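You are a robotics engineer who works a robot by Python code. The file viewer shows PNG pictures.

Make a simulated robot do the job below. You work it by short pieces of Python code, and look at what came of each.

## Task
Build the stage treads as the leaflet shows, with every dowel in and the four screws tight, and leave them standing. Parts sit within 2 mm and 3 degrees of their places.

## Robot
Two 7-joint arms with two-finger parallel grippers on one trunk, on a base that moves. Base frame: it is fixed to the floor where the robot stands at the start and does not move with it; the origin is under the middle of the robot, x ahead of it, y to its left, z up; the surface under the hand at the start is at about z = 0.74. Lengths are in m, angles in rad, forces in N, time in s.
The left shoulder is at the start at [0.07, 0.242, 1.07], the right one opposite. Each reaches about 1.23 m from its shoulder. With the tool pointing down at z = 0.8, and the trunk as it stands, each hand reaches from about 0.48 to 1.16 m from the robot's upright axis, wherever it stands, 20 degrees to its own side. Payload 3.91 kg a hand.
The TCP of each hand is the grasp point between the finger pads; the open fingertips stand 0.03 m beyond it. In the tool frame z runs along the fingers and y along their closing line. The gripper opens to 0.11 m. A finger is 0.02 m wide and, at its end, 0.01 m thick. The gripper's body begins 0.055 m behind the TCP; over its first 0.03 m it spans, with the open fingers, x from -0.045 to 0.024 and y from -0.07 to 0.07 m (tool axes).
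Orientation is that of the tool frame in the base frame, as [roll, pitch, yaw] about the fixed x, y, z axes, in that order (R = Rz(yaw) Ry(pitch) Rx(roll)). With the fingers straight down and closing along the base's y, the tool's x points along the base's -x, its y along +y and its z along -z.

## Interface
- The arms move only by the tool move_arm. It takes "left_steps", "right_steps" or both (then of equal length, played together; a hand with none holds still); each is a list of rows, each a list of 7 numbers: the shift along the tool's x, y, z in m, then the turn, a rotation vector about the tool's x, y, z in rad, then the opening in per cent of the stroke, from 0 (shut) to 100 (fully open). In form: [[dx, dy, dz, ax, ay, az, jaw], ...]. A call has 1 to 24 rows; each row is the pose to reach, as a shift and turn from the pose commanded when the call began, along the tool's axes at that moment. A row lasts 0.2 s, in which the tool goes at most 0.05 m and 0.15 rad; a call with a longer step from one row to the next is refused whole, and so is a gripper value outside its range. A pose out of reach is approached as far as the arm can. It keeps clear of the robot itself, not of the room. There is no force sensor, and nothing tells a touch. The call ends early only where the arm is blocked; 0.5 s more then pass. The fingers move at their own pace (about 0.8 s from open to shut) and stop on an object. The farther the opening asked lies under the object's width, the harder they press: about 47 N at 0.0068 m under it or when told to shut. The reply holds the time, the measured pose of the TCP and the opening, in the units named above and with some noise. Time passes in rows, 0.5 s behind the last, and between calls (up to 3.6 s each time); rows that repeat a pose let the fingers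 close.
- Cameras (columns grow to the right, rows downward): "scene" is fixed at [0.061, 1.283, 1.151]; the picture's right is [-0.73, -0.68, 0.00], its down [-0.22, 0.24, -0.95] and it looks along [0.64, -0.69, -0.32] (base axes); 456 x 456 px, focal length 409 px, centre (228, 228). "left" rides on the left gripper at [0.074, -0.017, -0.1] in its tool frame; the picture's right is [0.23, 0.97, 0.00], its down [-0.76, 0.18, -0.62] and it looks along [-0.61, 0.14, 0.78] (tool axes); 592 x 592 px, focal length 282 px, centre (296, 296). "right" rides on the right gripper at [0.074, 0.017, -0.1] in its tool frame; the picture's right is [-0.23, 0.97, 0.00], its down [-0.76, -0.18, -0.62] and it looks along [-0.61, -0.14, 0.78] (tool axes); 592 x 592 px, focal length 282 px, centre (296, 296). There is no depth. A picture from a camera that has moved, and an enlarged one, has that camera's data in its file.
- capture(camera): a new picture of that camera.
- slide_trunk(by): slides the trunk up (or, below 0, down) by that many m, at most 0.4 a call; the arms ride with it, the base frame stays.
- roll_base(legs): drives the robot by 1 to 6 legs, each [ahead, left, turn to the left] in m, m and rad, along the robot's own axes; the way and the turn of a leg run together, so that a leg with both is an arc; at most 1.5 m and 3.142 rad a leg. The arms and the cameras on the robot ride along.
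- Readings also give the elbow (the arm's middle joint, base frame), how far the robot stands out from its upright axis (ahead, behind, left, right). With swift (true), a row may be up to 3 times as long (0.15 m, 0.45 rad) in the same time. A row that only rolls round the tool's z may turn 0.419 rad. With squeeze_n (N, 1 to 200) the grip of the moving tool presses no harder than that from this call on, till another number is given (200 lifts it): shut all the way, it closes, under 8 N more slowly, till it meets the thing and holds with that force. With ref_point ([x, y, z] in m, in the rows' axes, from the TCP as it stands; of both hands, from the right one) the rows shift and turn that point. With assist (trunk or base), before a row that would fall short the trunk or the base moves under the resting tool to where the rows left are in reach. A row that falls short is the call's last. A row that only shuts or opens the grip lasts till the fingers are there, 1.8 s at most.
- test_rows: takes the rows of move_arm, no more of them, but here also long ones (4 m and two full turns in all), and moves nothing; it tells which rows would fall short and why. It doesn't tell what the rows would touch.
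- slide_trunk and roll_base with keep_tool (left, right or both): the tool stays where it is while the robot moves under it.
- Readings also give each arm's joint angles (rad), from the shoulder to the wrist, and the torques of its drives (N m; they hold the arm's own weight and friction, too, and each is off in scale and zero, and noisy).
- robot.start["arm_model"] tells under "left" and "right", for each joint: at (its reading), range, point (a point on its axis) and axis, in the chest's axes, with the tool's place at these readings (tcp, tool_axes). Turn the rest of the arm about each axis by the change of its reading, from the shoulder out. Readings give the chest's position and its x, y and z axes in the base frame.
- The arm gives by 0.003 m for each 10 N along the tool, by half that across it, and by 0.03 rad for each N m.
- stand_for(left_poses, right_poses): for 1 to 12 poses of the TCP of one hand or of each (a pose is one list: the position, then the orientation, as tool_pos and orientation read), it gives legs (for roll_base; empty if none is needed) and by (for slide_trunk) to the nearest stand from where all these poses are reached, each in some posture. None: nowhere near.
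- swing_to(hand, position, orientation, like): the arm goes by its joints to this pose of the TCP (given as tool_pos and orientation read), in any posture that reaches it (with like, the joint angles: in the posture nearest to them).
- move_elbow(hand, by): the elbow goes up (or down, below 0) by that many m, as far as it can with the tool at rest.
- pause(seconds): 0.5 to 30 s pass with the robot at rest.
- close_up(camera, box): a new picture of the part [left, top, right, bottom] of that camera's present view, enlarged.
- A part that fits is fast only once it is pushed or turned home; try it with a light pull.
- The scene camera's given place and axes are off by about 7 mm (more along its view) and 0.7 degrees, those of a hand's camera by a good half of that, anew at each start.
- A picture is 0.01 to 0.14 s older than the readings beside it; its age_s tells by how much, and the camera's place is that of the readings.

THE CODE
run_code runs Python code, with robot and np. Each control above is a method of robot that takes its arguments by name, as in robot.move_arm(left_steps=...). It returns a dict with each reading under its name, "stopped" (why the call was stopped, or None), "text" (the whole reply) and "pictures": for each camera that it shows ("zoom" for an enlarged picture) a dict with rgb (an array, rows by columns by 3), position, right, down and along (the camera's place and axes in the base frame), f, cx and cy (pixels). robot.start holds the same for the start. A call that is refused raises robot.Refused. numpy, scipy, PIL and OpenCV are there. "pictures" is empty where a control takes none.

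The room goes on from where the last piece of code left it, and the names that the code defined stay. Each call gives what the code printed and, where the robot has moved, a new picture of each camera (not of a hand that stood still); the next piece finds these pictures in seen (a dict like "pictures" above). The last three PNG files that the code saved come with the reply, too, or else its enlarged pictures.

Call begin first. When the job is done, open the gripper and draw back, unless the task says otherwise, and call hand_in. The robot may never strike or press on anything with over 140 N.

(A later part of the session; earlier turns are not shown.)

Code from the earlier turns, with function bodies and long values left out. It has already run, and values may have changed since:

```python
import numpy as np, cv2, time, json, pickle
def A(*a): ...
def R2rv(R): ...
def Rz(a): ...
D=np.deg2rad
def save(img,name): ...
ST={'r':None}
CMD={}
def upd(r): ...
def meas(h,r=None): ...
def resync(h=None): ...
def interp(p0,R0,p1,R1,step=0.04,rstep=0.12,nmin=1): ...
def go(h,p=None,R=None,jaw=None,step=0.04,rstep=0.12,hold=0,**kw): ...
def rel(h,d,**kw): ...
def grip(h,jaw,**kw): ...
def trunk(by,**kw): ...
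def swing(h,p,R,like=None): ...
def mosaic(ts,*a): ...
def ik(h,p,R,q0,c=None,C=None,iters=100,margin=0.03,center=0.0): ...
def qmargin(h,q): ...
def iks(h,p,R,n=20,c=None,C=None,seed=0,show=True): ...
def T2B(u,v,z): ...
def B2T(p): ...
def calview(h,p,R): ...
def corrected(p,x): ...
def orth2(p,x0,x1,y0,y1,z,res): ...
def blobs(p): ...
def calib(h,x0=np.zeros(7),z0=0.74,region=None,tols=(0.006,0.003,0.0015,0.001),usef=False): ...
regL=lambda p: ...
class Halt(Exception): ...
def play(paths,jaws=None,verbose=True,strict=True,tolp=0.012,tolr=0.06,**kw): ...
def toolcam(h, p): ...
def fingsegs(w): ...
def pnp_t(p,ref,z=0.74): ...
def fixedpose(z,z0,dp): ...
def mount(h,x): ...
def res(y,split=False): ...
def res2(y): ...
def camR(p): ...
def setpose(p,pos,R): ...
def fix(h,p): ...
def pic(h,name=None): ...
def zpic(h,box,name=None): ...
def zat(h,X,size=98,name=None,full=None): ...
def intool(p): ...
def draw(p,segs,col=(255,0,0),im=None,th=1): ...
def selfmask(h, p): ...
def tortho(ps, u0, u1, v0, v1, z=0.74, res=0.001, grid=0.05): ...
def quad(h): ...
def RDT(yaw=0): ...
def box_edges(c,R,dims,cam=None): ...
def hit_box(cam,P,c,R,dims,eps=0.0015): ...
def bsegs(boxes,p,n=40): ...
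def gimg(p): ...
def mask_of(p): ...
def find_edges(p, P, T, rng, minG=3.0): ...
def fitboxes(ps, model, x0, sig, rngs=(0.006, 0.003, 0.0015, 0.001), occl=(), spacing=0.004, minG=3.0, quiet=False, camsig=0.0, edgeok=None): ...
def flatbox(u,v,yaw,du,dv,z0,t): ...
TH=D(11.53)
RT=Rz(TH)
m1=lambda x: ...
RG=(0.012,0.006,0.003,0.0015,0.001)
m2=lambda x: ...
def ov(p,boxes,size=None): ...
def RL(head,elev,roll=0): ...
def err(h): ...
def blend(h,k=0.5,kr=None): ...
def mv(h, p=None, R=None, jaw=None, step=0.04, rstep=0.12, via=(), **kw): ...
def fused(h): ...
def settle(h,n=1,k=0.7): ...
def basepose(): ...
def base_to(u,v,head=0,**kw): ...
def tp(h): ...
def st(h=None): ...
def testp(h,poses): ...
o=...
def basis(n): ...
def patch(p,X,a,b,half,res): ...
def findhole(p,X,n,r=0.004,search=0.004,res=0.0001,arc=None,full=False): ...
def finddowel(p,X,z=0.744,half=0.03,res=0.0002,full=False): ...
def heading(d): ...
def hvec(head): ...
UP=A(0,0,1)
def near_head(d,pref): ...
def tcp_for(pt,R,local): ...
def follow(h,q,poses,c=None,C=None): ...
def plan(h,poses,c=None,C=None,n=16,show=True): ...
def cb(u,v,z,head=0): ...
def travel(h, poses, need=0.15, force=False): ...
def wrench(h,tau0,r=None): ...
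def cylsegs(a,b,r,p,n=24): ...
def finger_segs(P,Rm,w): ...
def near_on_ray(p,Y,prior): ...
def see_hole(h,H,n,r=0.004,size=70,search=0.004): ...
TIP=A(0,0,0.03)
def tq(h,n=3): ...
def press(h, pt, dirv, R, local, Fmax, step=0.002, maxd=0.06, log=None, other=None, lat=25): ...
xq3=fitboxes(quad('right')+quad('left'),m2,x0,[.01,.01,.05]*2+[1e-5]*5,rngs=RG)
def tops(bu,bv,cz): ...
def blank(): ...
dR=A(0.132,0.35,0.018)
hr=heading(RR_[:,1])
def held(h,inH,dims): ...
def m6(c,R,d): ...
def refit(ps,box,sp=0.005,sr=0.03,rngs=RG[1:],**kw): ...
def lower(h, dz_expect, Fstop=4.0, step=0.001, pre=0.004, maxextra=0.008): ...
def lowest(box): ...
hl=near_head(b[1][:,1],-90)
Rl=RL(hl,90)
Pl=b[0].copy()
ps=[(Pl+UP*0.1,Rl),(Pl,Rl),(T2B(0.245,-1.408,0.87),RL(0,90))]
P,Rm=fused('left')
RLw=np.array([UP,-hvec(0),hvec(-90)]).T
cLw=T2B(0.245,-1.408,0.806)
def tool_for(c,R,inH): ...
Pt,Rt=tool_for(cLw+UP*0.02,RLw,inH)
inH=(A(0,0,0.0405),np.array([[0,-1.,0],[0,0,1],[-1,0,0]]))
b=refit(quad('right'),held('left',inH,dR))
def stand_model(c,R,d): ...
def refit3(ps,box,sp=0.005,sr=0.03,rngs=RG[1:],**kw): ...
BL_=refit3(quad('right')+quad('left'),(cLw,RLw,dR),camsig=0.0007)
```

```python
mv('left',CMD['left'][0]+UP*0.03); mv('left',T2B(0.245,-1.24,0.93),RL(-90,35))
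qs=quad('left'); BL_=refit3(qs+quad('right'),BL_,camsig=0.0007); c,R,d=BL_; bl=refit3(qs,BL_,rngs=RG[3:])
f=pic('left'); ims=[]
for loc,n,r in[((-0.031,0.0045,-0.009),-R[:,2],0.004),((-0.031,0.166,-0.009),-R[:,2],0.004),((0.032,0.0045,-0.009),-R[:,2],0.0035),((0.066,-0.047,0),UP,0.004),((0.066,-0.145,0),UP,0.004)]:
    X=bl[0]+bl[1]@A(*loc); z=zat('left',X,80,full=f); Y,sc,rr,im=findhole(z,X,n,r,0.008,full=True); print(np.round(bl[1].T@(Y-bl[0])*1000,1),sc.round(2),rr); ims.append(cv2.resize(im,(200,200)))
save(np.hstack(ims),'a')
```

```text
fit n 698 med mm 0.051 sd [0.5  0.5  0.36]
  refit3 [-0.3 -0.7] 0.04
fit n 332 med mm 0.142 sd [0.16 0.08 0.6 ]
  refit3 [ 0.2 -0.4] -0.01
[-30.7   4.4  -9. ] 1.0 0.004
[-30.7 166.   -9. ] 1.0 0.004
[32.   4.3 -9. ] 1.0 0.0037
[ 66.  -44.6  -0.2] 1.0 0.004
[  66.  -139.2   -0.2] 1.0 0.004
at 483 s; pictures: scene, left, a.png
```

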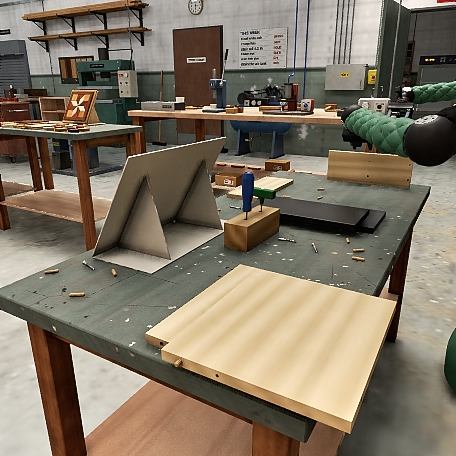

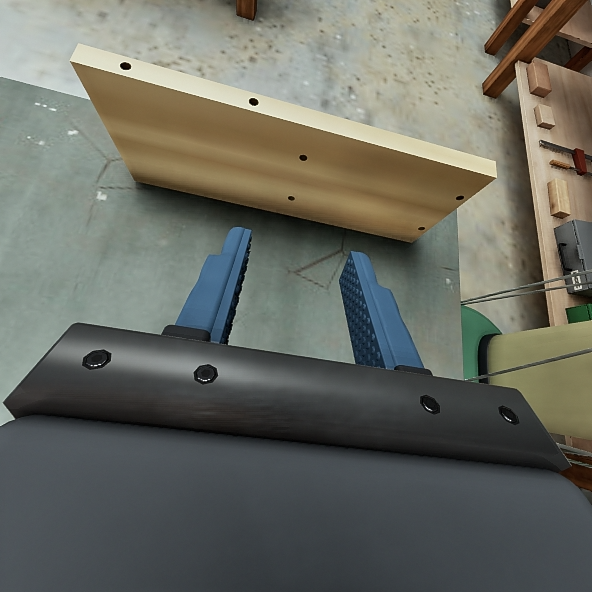

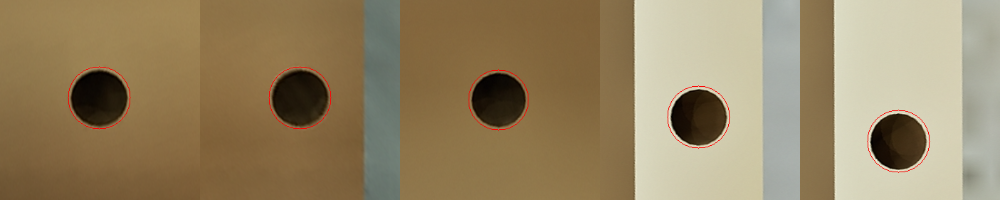

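```python
def touch_down(h,target,R,local,pre=0.003,Fstop=2.5,back=0.0007):
    # lower `local` point of the tool to the target's height until the touch
    go(h,tcp_for(target+UP*pre,R,local),R,step=0.01,verbose=False); t0=tq(h,2); dz=pre
    while dz>-0.004:
        dz-=0.001; go(h,tcp_for(target+UP*dz,R,local),R,verbose=False); f=wrench(h,t0)[2]
        if f<-Fstop: break
    dz2=dz-f/4500+ back*0.3
    go(h,tcp_for(target+UP*dz2,R,local),R,verbose=False); return dz2
def look_dowel(h,X,z=0.744,size=110):
    zz=zat(h,X,size); Y,dv,im=finddowel(zz,X,z=z,full=True)
    if Y is None: save(im,'nodowel'); raise Halt('no dowel seen')
    return Y,dv,im
def move_dowel(h,X,hd,dest,hdest,zs=0.74,zd=0.74,safe=0.90):
    R=RL(hd,90); X=A(X[0],X[1],zs+0.004)
    ps=[(A(X[0],X[1],safe),R),(tcp_for(X,R,TIP),R),(A(X[0],X[1],safe),R),(A(dest[0],dest[1],safe),RL(hdest,90))]
    travel(h,ps); mv(h,tcp_for(X+UP*0.05,R,TIP),R,jaw=24)
    Y,dv,im=look_dowel(h,X,zs+0.004); hd=near_head(dv,hd); R=RL(hd,90); G=A(Y[0],Y[1],zs)
    mv(h,tcp_for(G+UP*0.014,R,TIP),R); settle(h); dz=touch_down(h,G,R,TIP)
    grip(h,0,squeeze_n=12,hold=3); w=ST['r'][h+'_gripper_width']; print('  dowel at',np.round(B2T(Y),4),round(hd,1),'touch',round(dz*1000,1),'w',w)
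    if w<0.005: raise Halt('missed')
    mv(h,A(*CMD[h][0][:2],safe)); R=RL(hdest,90); G=A(dest[0],dest[1],zd)
    mv(h,A(dest[0],dest[1],safe),R); mv(h,tcp_for(G+UP*0.014,R,TIP),R); settle(h); dz=touch_down(h,G,R,TIP)
    grip(h,12,hold=3,squeeze_n=200); grip(h,22,hold=1); rel(h,UP*0.05,step=0.015)
    Y,dv,im2=look_dowel(h,G,zd+0.004); print('  laid at',np.round(B2T(Y),4),round(near_head(dv,hdest),1),'touch',round(dz*1000,1)); mv(h,A(*CMD[h][0][:2],safe))
    return np.hstack([im,im2])
mv('left',T2B(0.28,-1.15,0.97),RL(-90,60))
i1=move_dowel('left',T2B(0.337,-1.06,0),-105,T2B(0.17,-0.85,0),0,zd=0.776)
save(i1,'a')
```

```text
dowel at [ 0.3399 -1.0567  0.744 ] -103.5 touch -0.3 w 0.0061
  laid at [ 0.1722 -0.8537  0.78  ] 0.0 touch 0.2
at 513 s; pictures: scene, left, a.png
```

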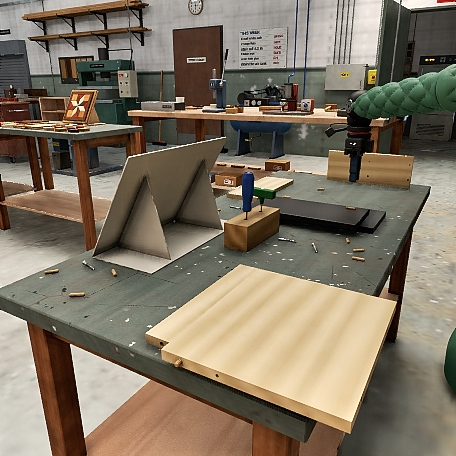

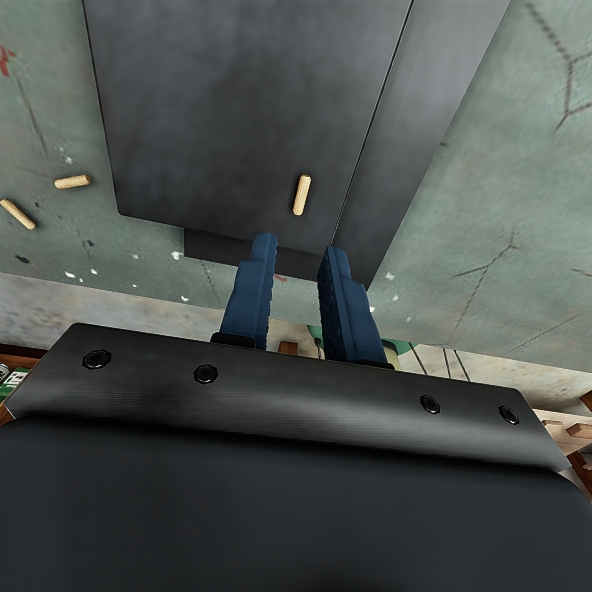

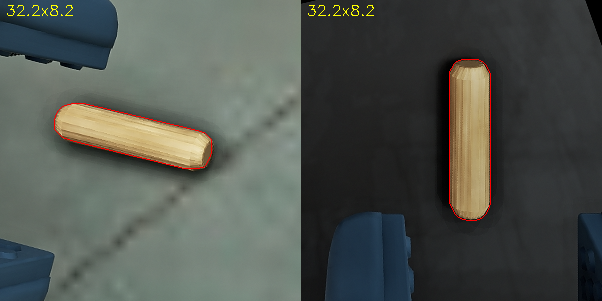

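```python
i1=move_dowel('left',T2B(0.376,-1.188,0),30,T2B(0.17,-0.80,0),0,zd=0.776)
i2=move_dowel('left',T2B(0.453,-1.010,0),-5,T2B(0.17,-0.75,0),0,zd=0.776)
for v in(-0.853,-0.80,-0.75): print(B2T(look_dowel('left',T2B(0.171,v,0.78),0.78)[0]))
save(np.hstack([i1,i2]),'a')
```

```text
dowel at [ 0.3798 -1.1894  0.744 ] 33.7 touch -0.5 w 0.0066
  laid at [ 0.1674 -0.8025  0.78  ] 0.0 touch -0.2
  dowel at [ 0.4543 -1.0084  0.744 ] -4.9 touch -0.9 w 0.0063
  laid at [ 0.1685 -0.751   0.78  ] -1.5 touch 0.5
[ 0.1742 -0.8545  0.78  ]
[ 0.1684 -0.8019  0.78  ]
[ 0.1691 -0.751   0.78  ]
at 567 s; pictures: scene, left, a.png
```

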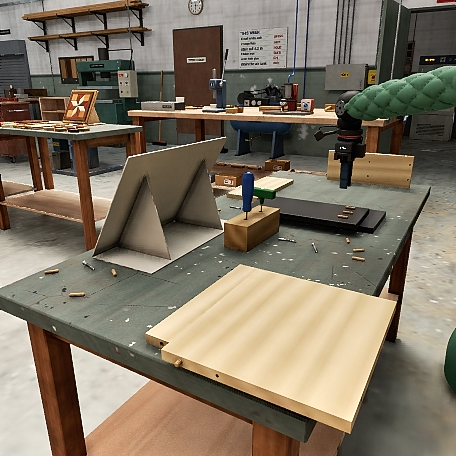

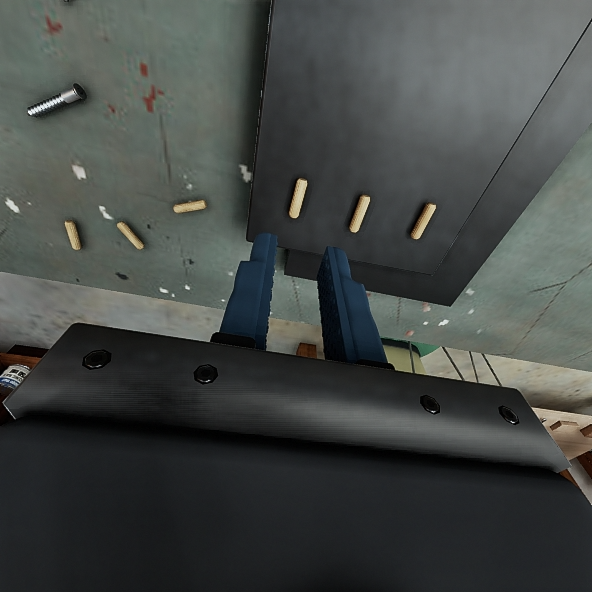

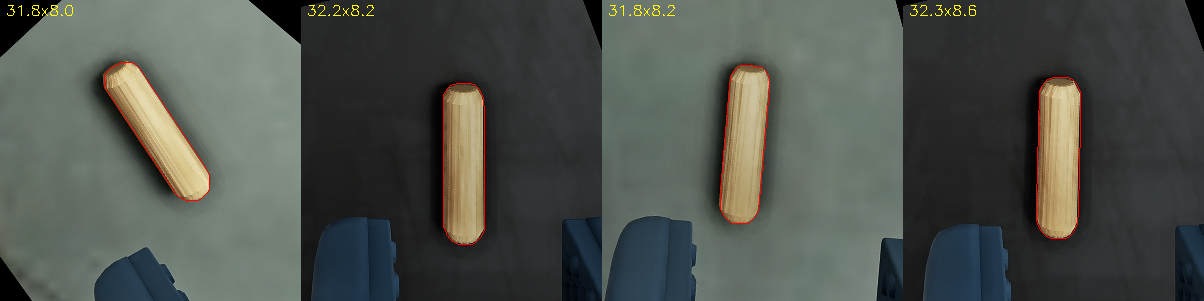

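```python
cA,RA,dA=m2(xq3)[1]; dA=A(0.282,0.322,0.018); ha=heading(RA[:,0]); Rg=RL(ha,0,-90)
Pg=cA+RA@A(-0.141+0.030,0,0); Pg[2]=0.767
psA=[(Pg-hvec(ha)*0.09+UP*0.15,Rg),(Pg-hvec(ha)*0.09,Rg),(Pg,Rg),(Pg+UP*0.1,Rg),(T2B(0.0,-0.15,1.1),RL(0,45,-90)),(T2B(0.05,-0.15,1.12),RL(0,90,0)@Rz(D(-45))),(T2B(0.05,-0.15,1.12),RL(0,90)),(T2B(0.05,-0.2,1.12),RL(-90,90))]
for bu,bv,cz in[(-0.75,-0.4,1.23),(-0.85,-0.4,1.23),(-0.75,-0.55,1.23),(-0.8,-0.25,1.23)]:
    print(bu,bv,cz); plan('left',psA,n=12,**cb(bu,bv,cz))
blank()
```

```text
-0.75 -0.4 1.23
  m -1.00 [-0.08  0.67 -0.41  2.31  2.47  0.81  2.72] -> [ 0.01  0.54 -0.38  2.09  2.48  0.65  2.68] low 9.00
  m -1.00 [-0.06  0.71 -0.45  2.31 -0.68 -0.83 -0.37] -> [ 1.7   0.84 -1.61  1.73  1.67 -1.61 -2.25] low 9.00
  m -1.00 [-0.2   0.27 -0.13  2.31 -0.35 -0.58 -1.03] -> [ 1.69  0.84 -1.6   1.73  1.67 -1.62 -2.25] low 9.00
-0.85 -0.4 1.23
  m -1.00 [ 0.15  0.68 -0.51  2.14 -0.6  -0.8  -0.38] -> [ 1.68  0.7  -1.61  1.44  1.66 -1.62 -2.4 ] low 9.00
  m -1.00 [-0.01  0.28 -0.17  2.14 -0.32 -0.59 -1.02] -> [ 1.67  0.7  -1.59  1.44  1.65 -1.63 -2.4 ] low 9.00
  m -1.00 [ 0.6   0.97 -1.12  2.14 -0.66 -1.07  0.07] -> [ 1.69  0.7  -1.62  1.44  1.67 -1.61 -2.4 ] low 9.00
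-0.75 -0.55 1.23
  m 0.04 [-0.13 -0.09  0.42  2.26 -2.44  0.68  0.96] -> [ 1.77  0.96 -1.7   1.71 -1.45  1.59 -0.83] low 9.00
  m -1.00 [-0.23  1.03 -0.25  2.26 -0.72 -0.7   0.01] -> [ 1.66  1.02 -1.56  1.68  1.63 -1.66 -2.47] low 9.00
  m -1.00 [-0.26  0.32  0.19  2.26  0.22 -0.46 -1.41] -> [ 1.64  1.02 -1.53  1.68  1.63 -1.67 -2.47] low 9.00
-0.8 -0.25 1.23
  m -1.00 [ 0.07  0.32 -0.55  2.19  2.4   0.85  2.48] -> [ 0.13  0.24 -0.48  1.96  2.39  0.69  2.51] low 9.00
  m -1.00 [ 0.05  0.29 -0.52  2.19 -0.73 -0.83 -0.7 ] -> [ 1.7   0.56 -1.62  1.55  1.69 -1.59 -2.15] low 9.00
at 567 s; pictures: none, as the robot has not moved
```

```python
def mk(roll,heads):
    Rg=RL(ha,0,roll); h0=90 if roll<0 else -90
    return [(Pg-hvec(ha)*0.09+UP*0.12,Rg),(Pg-hvec(ha)*0.09,Rg),(Pg,Rg),(Pg+UP*0.1,Rg),(T2B(0.0,-0.15,1.05),RL(0,45,roll)),(T2B(0.0,-0.15,1.1),RL(h0,90))]+[(T2B(0.0,-0.2,1.1),RL(x,90)) for x in heads]+[(T2B(-0.1,-0.35,1.03),RL(heads[-1],90))]
for roll,heads in[(-90,[180,270]),(90,[-180,-270]),(90,[0,90])]:
    print(roll,heads); plan('left',mk(roll,heads),n=14,**cb(-0.8,-0.4,1.23))
blank()
```

```text
-90 [180, 270]
  m 0.13 [ 0.48  0.99 -1.1   2.19 -0.76 -1.1   0.1 ] -> [ 1.66  0.61 -1.71  1.93  1.62 -1.46  2.88] low 9.00
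  m 0.13 [ 0.01  0.67 -0.47  2.19 -0.7  -0.77 -0.35] -> [ 1.66  0.61 -1.71  1.93  1.62 -1.46  2.88] low 9.00
  m 0.13 [-0.13  0.24 -0.13  2.19 -0.34 -0.52 -1.04] -> [ 1.66  0.61 -1.71  1.93  1.62 -1.46  2.88] low 9.00
90 [-180, -270]
  m 0.09 [-0.14  0.15 -0.07  2.19 -0.22 -0.49  1.91] -> [ 1.65  0.61 -1.7   1.93  1.61 -1.47 -0.26] low 9.00
  m -1.00 [ 0.21  0.87 -0.76  2.19  2.39  0.95 -0.08] -> [ 0.31  0.77 -0.75  1.99  2.41  0.84 -0.09] low 9.00
  m -1.00 [ 0.82  1.04 -1.51  2.19 -0.73 -1.23 -2.88] -> [ 2.23  0.72 -2.54  2.07  0.79 -0.78 -2.97] low 9.00
90 [0, 90]
  m -1.00 [ 0.21  0.87 -0.76  2.19  2.39  0.95 -0.08] -> [ 0.31  0.77 -0.75  1.99  2.41  0.84 -0.09] low 9.00
  m -1.00 [-0.14  0.15 -0.07  2.19 -0.22 -0.49  1.91] -> [ 1.34  0.8  -1.15  1.73  1.46 -1.85  2.46] low 9.00
  m -1.00 [ 0.82  1.04 -1.51  2.19 -0.73 -1.23 -2.88] -> [ 2.23  0.72 -2.54  2.07  0.79 -0.78 -2.97] low 9.00
at 567 s; pictures: none, as the robot has not moved
```

```python
def park(h,z=1.12):
    bu,bv,bh=basepose(); s=1 if h=='left' else -1
    p=CMD[h][0].copy()
    if p[2]<z-0.02: p[2]=z; mv(h,p)
    tgt=T2B(bu,bv,z)+hvec(bh)*0.58+hvec(bh+90)*s*0.30
    return tgt
mv('left',park('left'),RL(-45,65)); mv('right',park('right'),RL(45,65))
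base_to(-0.45,-0.42); base_to(-0.8,-0.4); st()
ps=mk(-90,[180,270]); o=plan('left',ps,n=14)
swing('left',ps[0][0]+UP*0.1,ps[0][1],like=o[0][1]); mv('left',*ps[0],jaw=50); print(testp('left',ps[1:])); st('left')
xq3=fitboxes(quad('left')+quad('right'),m2,xq3,[.01,.01,.05]*2+[1e-5]*5,rngs=RG[1:],camsig=0.0007); print(xq3); blank()
```

```text
Traceback (most recent call last):
  File "code63", line 8, in <module>
    base_to(-0.45,-0.42); base_to(-0.8,-0.4); st()
    ~~~~~~~^^^^^^^^^^^^^
TypeError: 'int' object is not callable
at 577 s; pictures: scene, right, left
```

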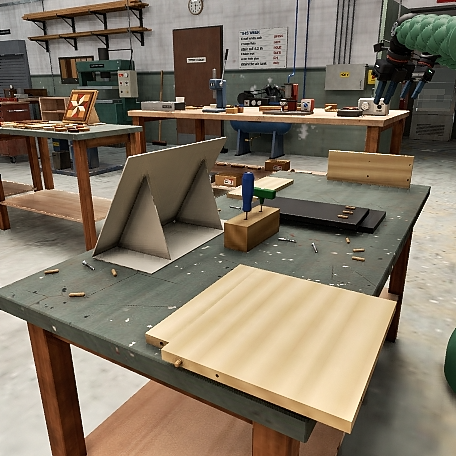

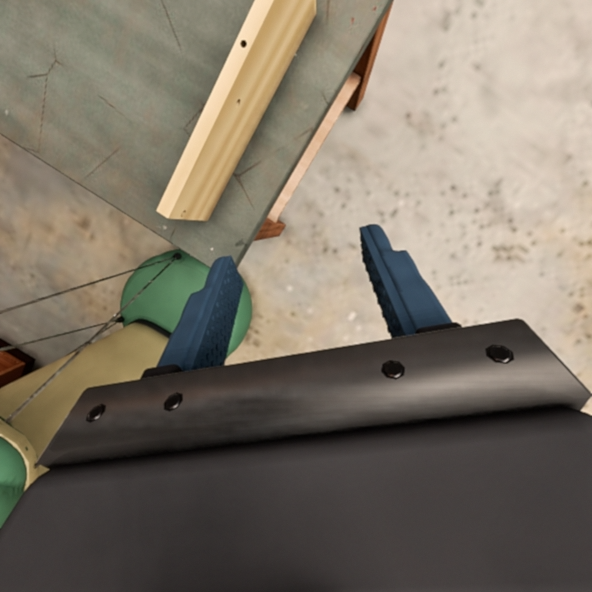

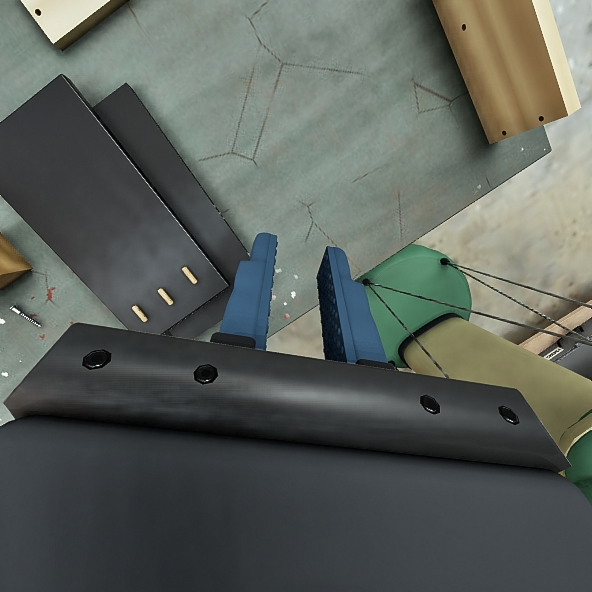

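```python
def drive(legs,**kw):
    r=upd(robot.roll_base(legs=legs,**kw)); resync()
    if r['stopped']: print('STOPPED',r['stopped']); raise Halt('base')
    return r
def base_to(u,v,head=0,**kw):
    x,y,a=ST['r']['robot x, y, heading']; legs=[]; a1=TH+D(head); da=(a1-a+np.pi)%(2*np.pi)-np.pi
    if abs(da)>0.02: legs.append([0,0,float(da)]); a=a1
    d=Rz(a).T@(T2B(u,v,0)-A(x,y,0))
    if np.linalg.norm(d)>0.005: legs.append([float(d[0]),float(d[1]),0])
    if legs: drive(legs,**kw)
    print('base',np.round(basepose(),3))
base_to(-0.45,-0.42); base_to(-0.8,-0.4); st()
ps=mk(-90,[180,270]); o=plan('left',ps,n=14)
swing('left',ps[0][0]+UP*0.1,ps[0][1],like=o[0][1]); mv('left',*ps[0],jaw=50); print(testp('left',ps[1:])); st('left')
xq3=fitboxes(quad('left')+quad('right'),m2,xq3,[.01,.01,.05]*2+[1e-5]*5,rngs=RG[1:],camsig=0.0007); print(xq3); blank()
```

```text
base [-0.446 -0.438 -0.415]
base [-0.803 -0.402 -0.3  ]
left T [-0.2192 -0.1083  1.1174] z [ 0.29 -0.3  -0.91] x [ 0.63 -0.65  0.42] w 0.0242 q [ 1.37  1.32 -1.19  2.36 -1.58  1.31  0.25] elb [-0.57  0.35  1.21]
right T [-0.2227 -0.71    1.1165] z [ 0.3   0.3  -0.91] x [0.65 0.63 0.42] w 0.066 q [ 1.18  1.32 -0.98  2.36 -1.6   1.36  0.24] elb [-0.58 -1.16  1.18]
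t 584.1 base [-0.803 -0.402 -0.3  ] chest z 1.2283
  m 0.14 [ 0.5   1.   -1.1   2.18 -0.75 -1.1   0.11] -> [ 1.67  0.62 -1.71  1.92  1.62 -1.46  2.87] low 9.00
  m 0.14 [ 0.03  0.67 -0.46  2.18 -0.69 -0.77 -0.35] -> [ 1.67  0.62 -1.71  1.92  1.62 -1.46  2.87] low 9.00
  m 0.14 [-0.12  0.25 -0.12  2.18 -0.34 -0.52 -1.04] -> [ 1.67  0.62 -1.71  1.92  1.62 -1.46  2.87] low 9.00
every row is in reach
left T [-0.1164 -0.1495  0.8864] z [1.   0.01 0.  ] x [-0.01  1.    0.  ] w 0.0552 q [ 0.54  1.01 -1.16  2.2  -0.75 -1.12  0.12] elb [-0.56  0.28  0.96]
t 589.8 base [-0.807 -0.4   -0.071] chest z 1.2273
fit n 181 med mm 0.028 sd [10.   10.   50.    0.75  0.8   2.25  0.01  0.01  0.01  0.01  0.01]
[ 0.1513 -0.1843 -0.0058  0.0851 -0.1463  0.0109  0.2811  0.3226  0.0178  0.281   0.3225]
at 590 s; pictures: scene, right, left
```

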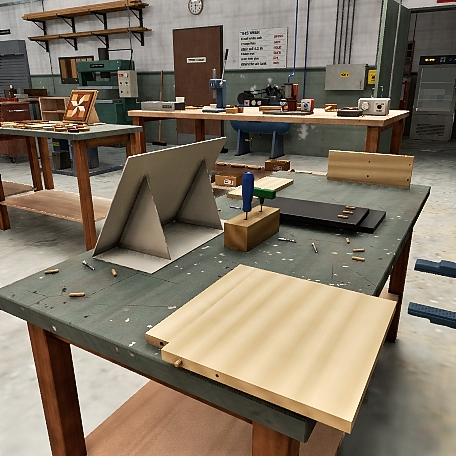

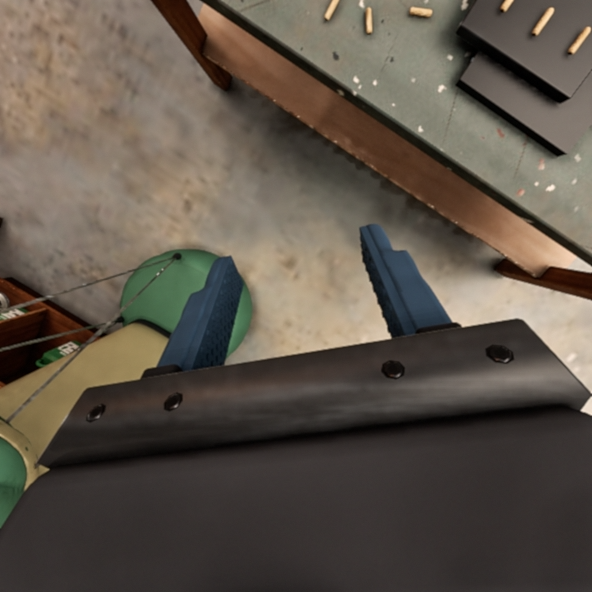

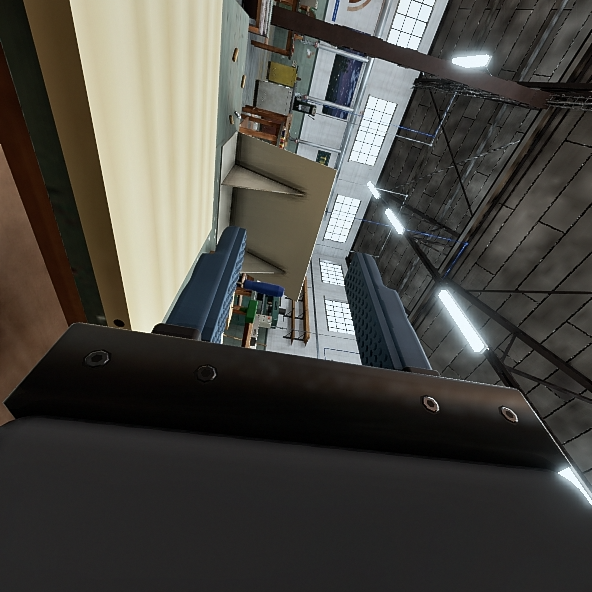

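```python
mv('left',*ps[1],jaw=25); settle('left'); t0=tq('left',2); mv('left',Pg-hvec(ha)*0.002,ps[2][1],step=0.015); print(wrench('left',t0))
print(grip('left',0,squeeze_n=15,hold=3),grip('left',0,squeeze_n=200,hold=2))
P,Rm=fused('left'); inA=(Rm.T@(cA-P),Rm.T@RA); print(inA)
rel('left',UP*0.06,step=0.01); print(ST['r']['left_gripper_width'],err('left')); st('left'); blank()
```

```text
[ 7.7016 -1.4017  0.2804]
0.0181 0.0181
(array([ 0.0013, -0.0007,  0.1135]), array([[ 0.0037,  1.    ,  0.0008],
       [-0.0001, -0.0008,  1.    ],
       [ 1.    , -0.0037,  0.0001]]))
0.018 (array([0.0015, 0.0002, 0.    ]), array([-0.006 ,  0.004 ,  0.0003]))
left T [-0.0264 -0.1478  0.827 ] z [ 1.    0.01 -0.01] x [-0.01  1.   -0.  ] w 0.018 q [ 0.58  0.9  -1.15  1.95 -0.79 -1.    0.19] elb [-0.52  0.24  0.93]
t 599.9 base [-0.807 -0.4   -0.071] chest z 1.2261
at 600 s; pictures: scene, left
```

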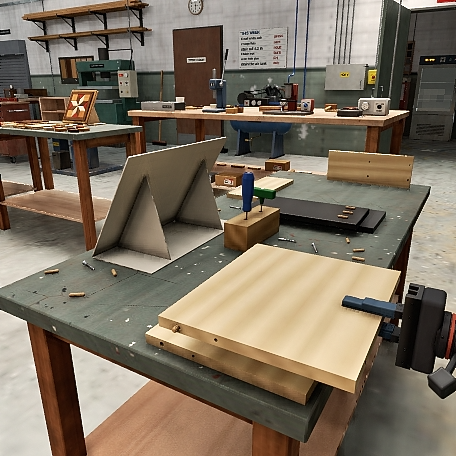

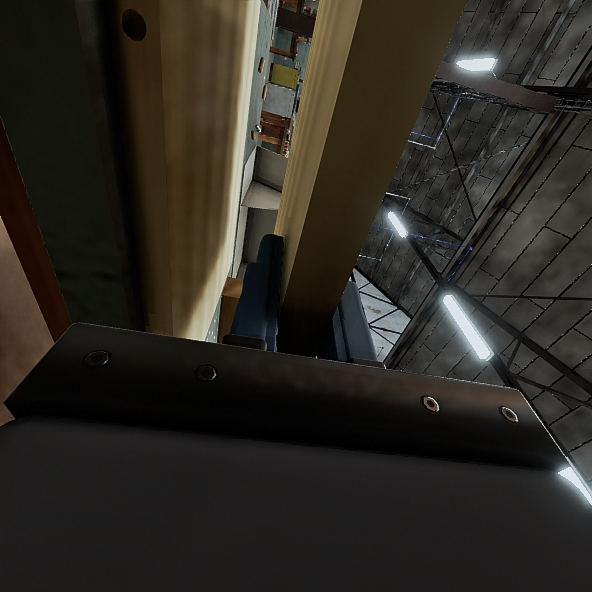

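```python
for p,R in ps[3:]:
    mv('left',p,R,step=0.03,rstep=0.1)
    bA=held('left',inA,dA); print(np.round(B2T(bA[0]),3),round(lowest(bA),3),np.round(ST['r']['left_joint angles'],2),ST['r']['left_gripper_width'])
blank()
```

```text
[ 0.088 -0.147  0.865] 0.856 [ 0.63  0.92 -1.16  2.   -0.71 -1.02  0.14] 0.018
[ 0.08  -0.147  0.97 ] 0.864 [ 1.13  0.95 -1.1   2.08  0.71 -1.37 -0.52] 0.018
[-0.002 -0.148  0.985] 0.843 [ 1.44  0.82 -1.25  1.74  1.52 -1.82 -0.66] 0.018
[-0.003 -0.199  0.986] 0.844 [ 1.5   0.76 -1.33  1.75  1.55 -1.77  0.98] 0.018
[ 0.003 -0.203  0.987] 0.845 [ 1.48  0.76 -1.31  1.74  1.54 -1.78  2.55] 0.018
[-0.101 -0.351  0.917] 0.775 [ 1.41  0.62 -1.36  1.95  1.48 -1.72  2.88] 0.018
at 621 s; pictures: scene, left
```

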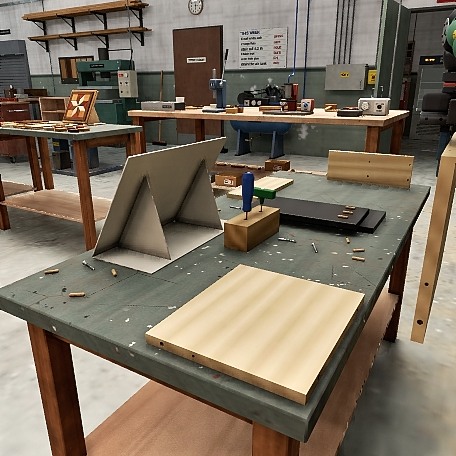

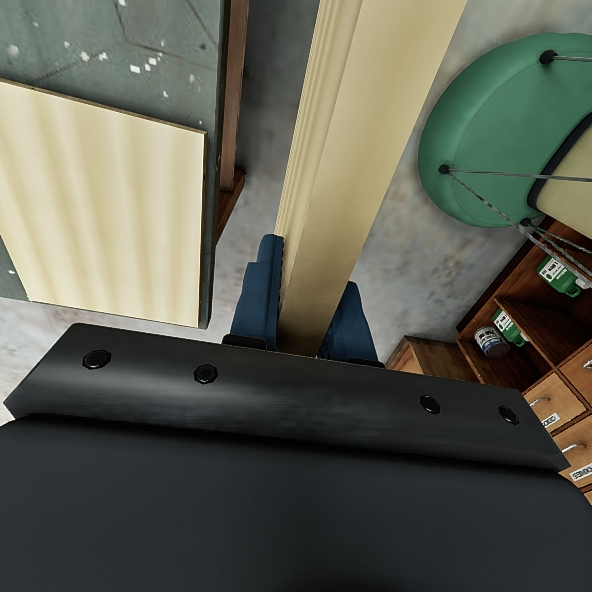

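```python
trunk(0.09); mv('left',T2B(-0.19,-0.22,1.115),RL(-90,90),step=0.03); print(lowest(held('left',inA,dA)))
base_to(-0.45,-0.42); base_to(-0.45,-1.31); st()
print(testp('left',[(T2B(0.24,-1.2,1.05),RL(-90,90)),(T2B(0.24,-1.22,0.995),RL(-90,90))]))
blank()
```

```text
0.85879592849989
base [-0.447 -0.425 -0.816]
base [-0.45 -1.31 -0.93]
left T [ 0.1683 -1.1355  1.1154] z [ 0. -0. -1.] x [-0.01 -1.    0.  ] w 0.018 q [ 1.38  0.92 -1.34  2.21  1.52 -1.7   2.85] elb [-0.01 -0.67  1.24]
right T [ 0.126  -1.6252  1.209 ] z [ 0.31  0.29 -0.9 ] x [0.65 0.62 0.43] w 0.066 q [ 1.24  1.32 -1.02  2.37 -1.58  1.36  0.25] elb [-0.23 -2.07  1.27]
t 633.4 base [-0.45 -1.31 -0.93] chest z 1.3048
every row is in reach
at 633 s; pictures: scene, right, left
```

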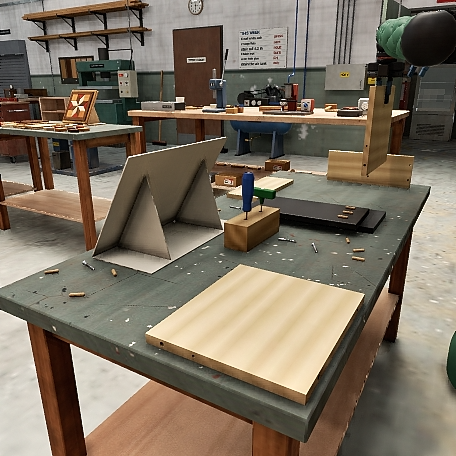

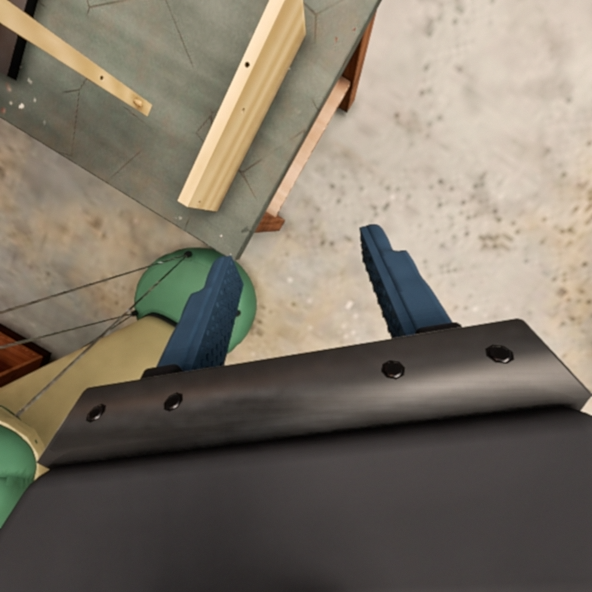

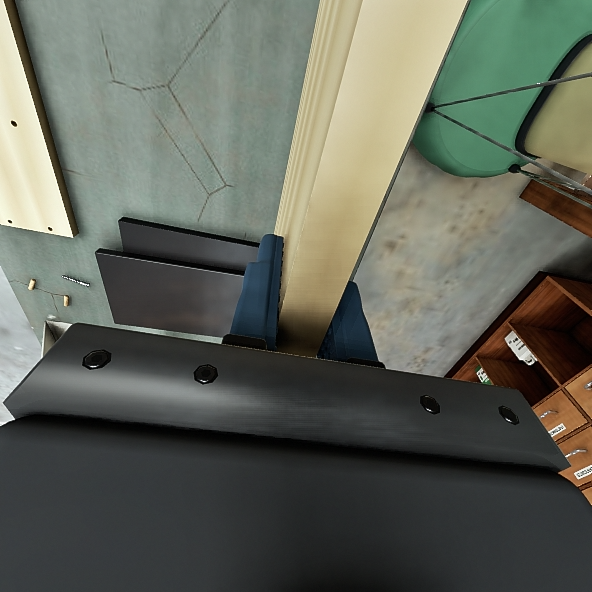

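```python
inA=(A(0.001,0,0.1135),np.array([[0,1.,0],[0,0,1],[1,0,0]]))
mv('right',T2B(0.24,-1.68,1.05),RL(90,30)); mv('right',T2B(0.255,-1.62,0.90),RL(90,10))
qs=quad('right'); BL_=refit3(qs,BL_,rngs=RG[2:]); cL,RLb,_=BL_; nL=-RLb[:,2]   # inner normal
HLm=cL+RLb@A(-0.031,0.0044,-0.009); print(B2T(HLm),heading(nL))
RAw=np.array([-UP,-nL,np.cross(-UP,-nL)]).T; cAw=HLm+nL*(0.161+0.028); cAw[2]=0.881
Pt,Rt=tool_for(cAw+UP*0.06+nL*0.03,RAw,inA); mv('left',Pt,Rt,step=0.025)
Pt,Rt=tool_for(cAw+UP*0.012,RAw,inA); mv('left',Pt,Rt,step=0.015); settle('left',2)
qs=quad('right'); bA=refit(qs,held('left',inA,dA),sp=0.002,sr=0.01,occl=[BL_]); print(np.round(RT.T@(bA[0]-cAw)*1000,1),np.rad2deg(RT.T@R2rv(bA[1]@RAw.T)))
save(ov(pic('right'),[BL_,bA]),'a')
```

```text
fit n 248 med mm 0.111 sd [0.17 0.12 1.25]
  refit3 [-0.3  1.1] -0.15
[ 0.2409 -1.3966  0.775 ] 90.00854961349519
fit n 103 med mm 0.112 sd [0.47 1.74 1.76 8.36 2.18 0.67]
  refit [-0.1  1.   0.4] [ 0.06 -0.1  -0.01]
[ 0.6 -0.6 12.6] [ 0.002  -0.1359 -0.2168]
at 642 s; pictures: scene, right, left, a.png
```

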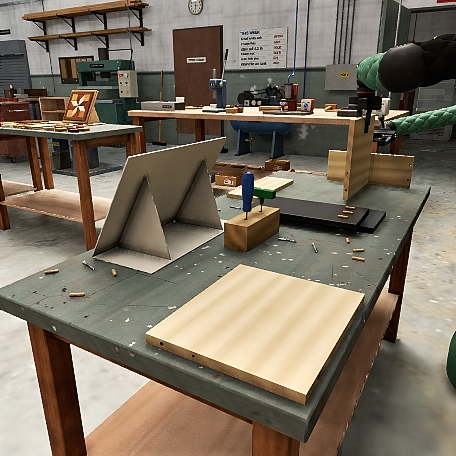

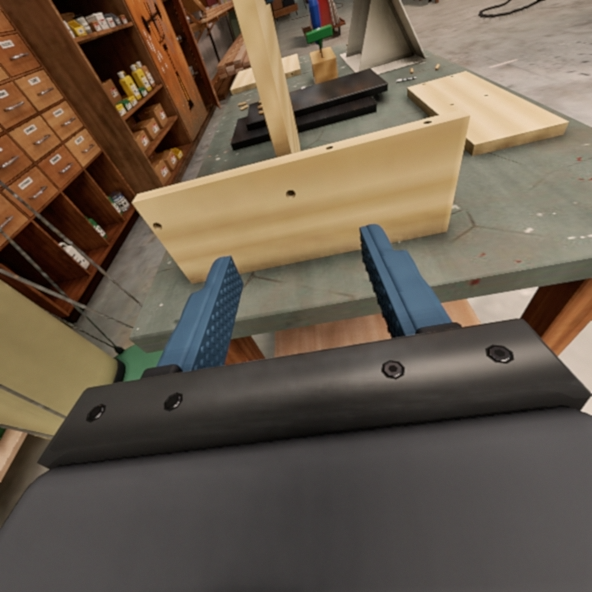

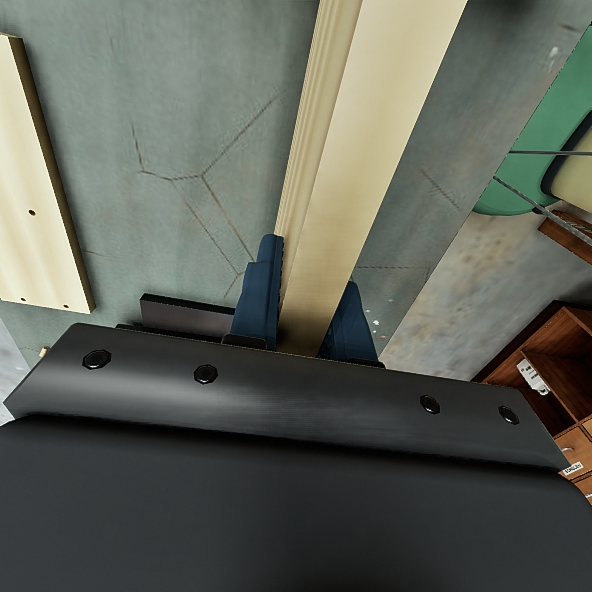

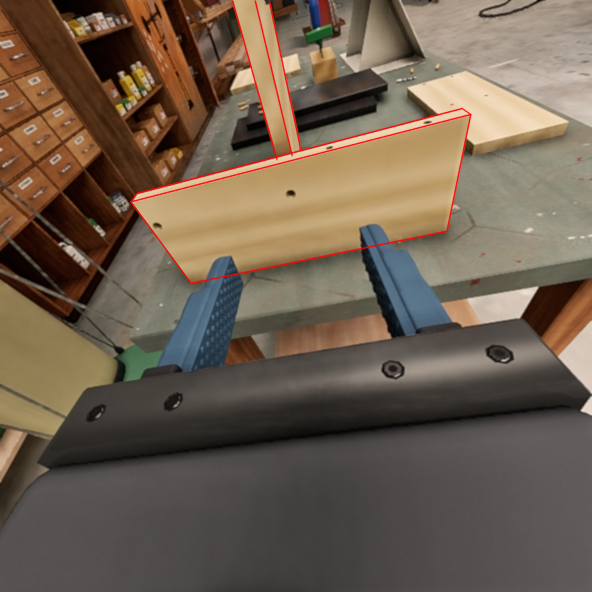

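```python
lower('left',0.0122,Fstop=9,pre=0.004)
print(err('left'))
grip('left',20,hold=3); grip('left',45,hold=1); rel('left',UP*0.12,step=0.02)
bA=refit3(quad('right')+quad('left'),(cAw,RAw,dA),occl=[BL_],camsig=0.0007,rngs=RG[2:]); cA,RA,_=bA
hA=heading(RA[:,1]); Rs=RL(hA,20); Ps=cA-RA[:,1]*(0.161-0.026); Ps[2]=0.80
ps=[(T2B(0.24,-0.95,1.1),RL(hA,60)),(Ps-hvec(hA)*0.11+UP*0.07,Rs),(Ps-hvec(hA)*0.09+UP*0.02,Rs),(Ps,Rs)]
print(testp('left',ps)); 
mv('left',*ps[0]); mv('left',*ps[1],step=0.03); mv('left',*ps[2]); st('left')
bA=refit3(quad('left'),bA,rngs=RG[2:],sp=0.002,sr=0.01); save(ov(pic('left'),[BL_,bA]),'a')
```

```text
lower [1.5, 1.9, 0.7, 1.5, 0.7, -3.5, -4.7, -9.8]
(array([ 0.0011, -0.001 ,  0.0036]), array([-0.0041,  0.0049,  0.0024]))
fit n 359 med mm 0.124 sd [0.61 1.46 0.39]
  refit3 [-0.9 -1.4] 0.15
every row is in reach
left T [ 0.2398 -0.985   0.82  ] z [-0.   -0.94 -0.34] x [ 0.   -0.34  0.94] w 0.0499 q [ 0.63  1.08 -1.1   1.59  2.52 -0.98  1.35] elb [-0.18 -0.61  1.08]
t 658.3 base [-0.45  -1.309 -0.93 ] chest z 1.3054
fit n 190 med mm 0.022 sd [0.12 0.65 0.45]
  refit3 [-0.1 -1.5] 0.04
at 658 s; pictures: scene, left, a.png
```

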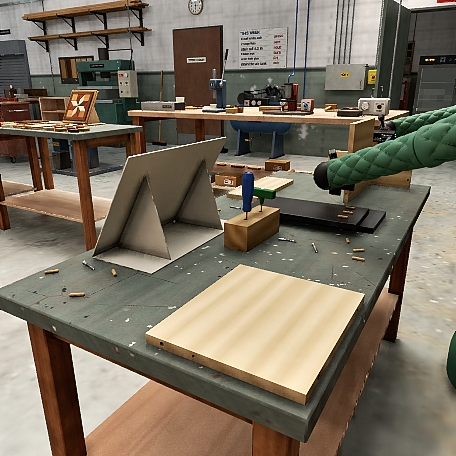

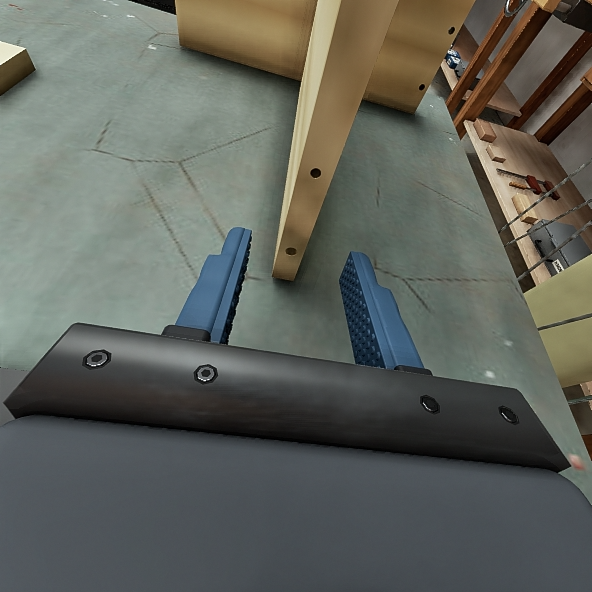

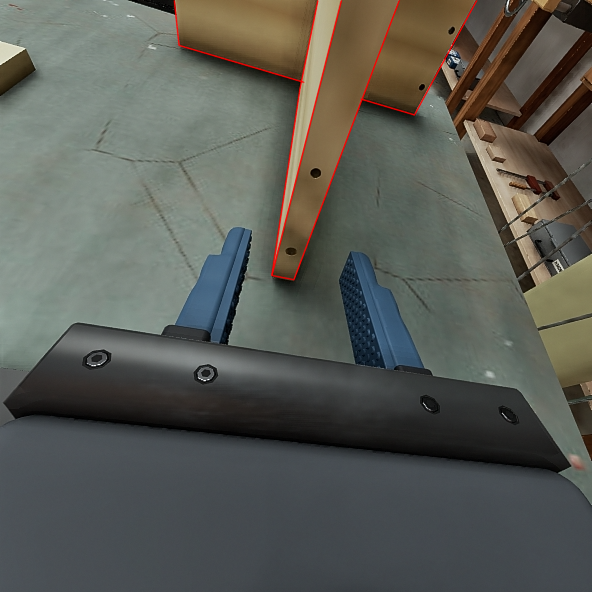

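```python
cA,RA,_=bA; hA=heading(RA[:,1]); Rs=RL(hA,20); Ps=cA-RA[:,1]*(0.161-0.026); Ps[2]=0.80
mv('left',Ps-hvec(hA)*0.02,Rs,step=0.02); settle('left',2); go('left',Ps,Rs,step=0.01); settle('left')
print(grip('left',0,squeeze_n=8,hold=4),grip('left',0,squeeze_n=200,hold=2),err('left'))
def gapcheck(n=1):
    global BL_,bA
    qs=quad('right')+quad('left')
    def m(x): return stand_model(*BL_)(x[:3])+stand_model(*bA)(x[3:])
    x=fitboxes(qs,m,np.zeros(6),[.003,.003,.01]*2,rngs=RG[2:],camsig=0.0007); BL_,bA=m(x)
    H=BL_[0]+BL_[1]@A(-0.031,0.0044,-0.009); T=bA[0]+bA[1]@A(0.106,0.171,0)
    print('  tip-hole',np.round(RT.T@(T-H)*1000,2),'angle',round(heading(bA[1][:,1])-heading(BL_[1][:,2]),2)); return T-H
e=gapcheck(); dv=bA[1][:,1]; gap=-(e@dv)
rel('left',dv*(gap-0.003),step=0.003,verbose=False); bA=(bA[0]+dv*(gap-0.003),bA[1],dA); e=gapcheck()
z=zat('right',BL_[0]+UP*0.06,150); save(ov(z,[BL_,bA]),'a')
```

```text
0.0178 0.0177 (array([-0.0001,  0.0006,  0.0001]), array([ 0.0007, -0.0046,  0.0029]))
fit n 553 med mm 0.087 sd [0.51 0.61 1.03 0.5  0.68 0.52]
  tip-hole [-1.32 17.2   0.  ] angle 0.16
fit n 555 med mm 0.097 sd [0.51 0.63 1.05 0.5  0.7  0.53]
  tip-hole [2.14 5.13 0.  ] angle 0.57
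at 668 s; pictures: scene, left, a.png
```

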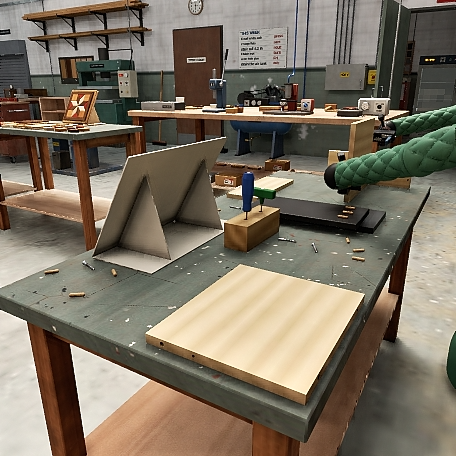

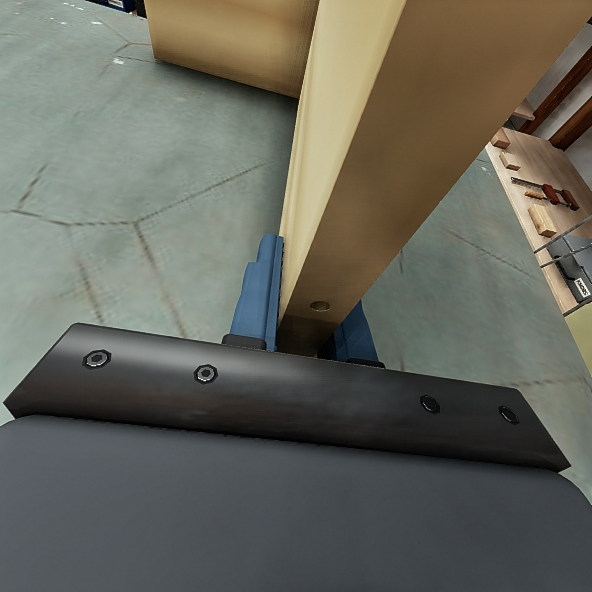

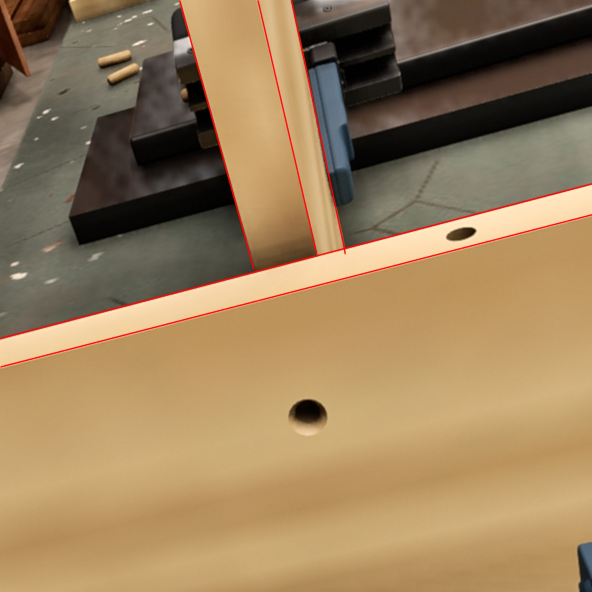

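```python
def nudge(h,d_lat,yaw,back,fwd,dv):
    p,R=CMD[h]; R2=Rz(yaw)@R; p2=p+d_lat
    play({h:interp(p,R,p2-dv*back,R2,0.002,0.01,3)+interp(p2-dv*back,R2,p2+dv*fwd,R2,0.002)},verbose=False)
for it in range(3):
    dv=BL_[1][:,2]; lat=np.cross(UP,dv); el=e@lat; gap=-(e@dv)
    if abs(el)<0.5e-3 and it>0: break
    ang=D(heading(bA[1][:,1])-heading(dv)); fwd=gap-0.003
    nudge('left',-lat*(el-ang*0.3)*0.8,-ang*0.8,0.005,fwd,dv); bA=(bA[0]+dv*fwd-lat*el*0.5,bA[1],dA); e=gapcheck()
z=zat('right',BL_[0]+UP*0.06,100); save(ov(z,[BL_,bA]),'a')
```

```text
fit n 557 med mm 0.089 sd [0.51 0.63 1.04 0.5  0.68 0.5 ]
  tip-hole [0.96 3.01 0.  ] angle 0.26
fit n 568 med mm 0.080 sd [0.51 0.62 1.05 0.5  0.68 0.49]
  tip-hole [-1.48  3.08  0.  ] angle -0.28
fit n 566 med mm 0.098 sd [0.51 0.62 1.07 0.5  0.68 0.52]
  tip-hole [0.02 2.86 0.  ] angle -0.12
at 673 s; pictures: scene, a.png
```

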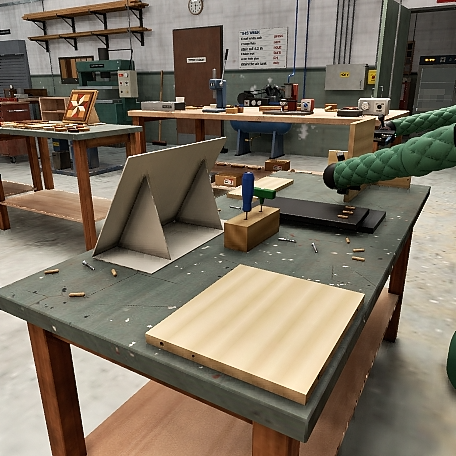

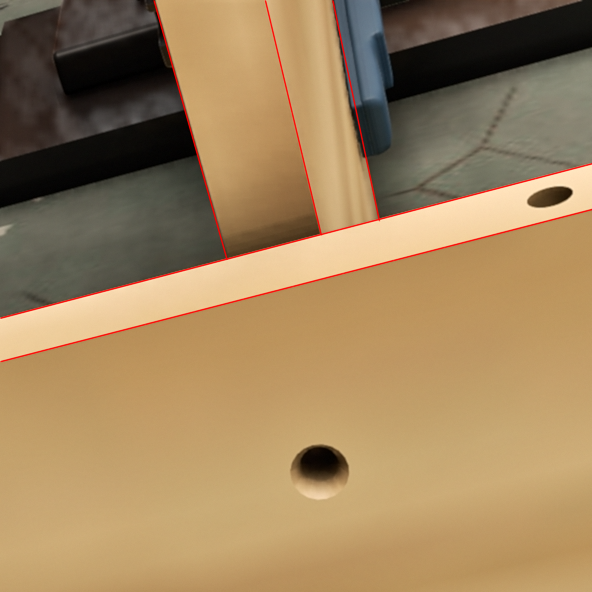

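```python
cL,RLb,_=BL_; no=RLb[:,2]; Rb=RL(heading(-no),0); Bk=cL+RLb@A(-0.029,0.0044,0.009)
mv('right',tcp_for(Bk+no*0.08,Rb,TIP),Rb,jaw=30); mv('right',tcp_for(Bk+no*0.012,Rb,TIP),Rb,step=0.02); settle('right',2)
go('right',tcp_for(Bk+no*0.003,Rb,TIP),Rb); go('right',tcp_for(Bk+no*0.0005,Rb,TIP),Rb); print(RT.T@(fused('right')[0]+Rb@TIP-Bk)*1000)
tl=tq('left'); tr_=tq('right'); pl0=fused('left')[0]; pr0=fused('right')[0]; dv=no
def pushlog(n,step):
    for i in range(n):
        rel('left',dv*step,verbose=False,tolp=0.05); Fl=wrench('left',tl); Fr=wrench('right',tr_)
        a=(meas('left')[0]-pl0)@dv*1000; b=(meas('right')[0]-pr0)@dv*1000
        print('L %.1f R %.1f rel %.1f'%(a,b,a-b),np.round(Fl,1),np.round(Fr,1))
pushlog(8,0.0015)
save(zat('right',cL+RLb@A(0.032,0.0044,0.009),80)['rgb'],'a')
```

```text
[ 0.596  -1.1168 -1.4511]
L -0.0 R -0.0 rel 0.0 [-0.4 -1.4  3.3] [-1.  -2.3 -2.4]
L 1.8 R -0.1 rel 1.9 [-2.8 -3.1  0.7] [-0.7  0.2 -0.3]
L 2.2 R -0.1 rel 2.3 [-1.2 -4.2  3.5] [-0.9 -1.4  0.1]
L 5.4 R -0.0 rel 5.4 [ 1.  -3.3  0.7] [-0.6 -2.3 -0.3]
L 5.8 R 0.0 rel 5.8 [ 1.9 -7.5  2.5] [ 0.9  2.2 -0.8]
L 6.6 R 0.0 rel 6.6 [ 0.6 -7.8  1.2] [-0.1  0.3 -1.1]
L 7.8 R 0.1 rel 7.8 [ 0.7 -8.7 -1.3] [ 0.   1.2 -0.5]
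L 9.4 R 0.5 rel 8.9 [ 1.6 -9.4  0.6] [ 0.8  1.1 -2.7]
at 685 s; pictures: scene, right, left, a.png
```

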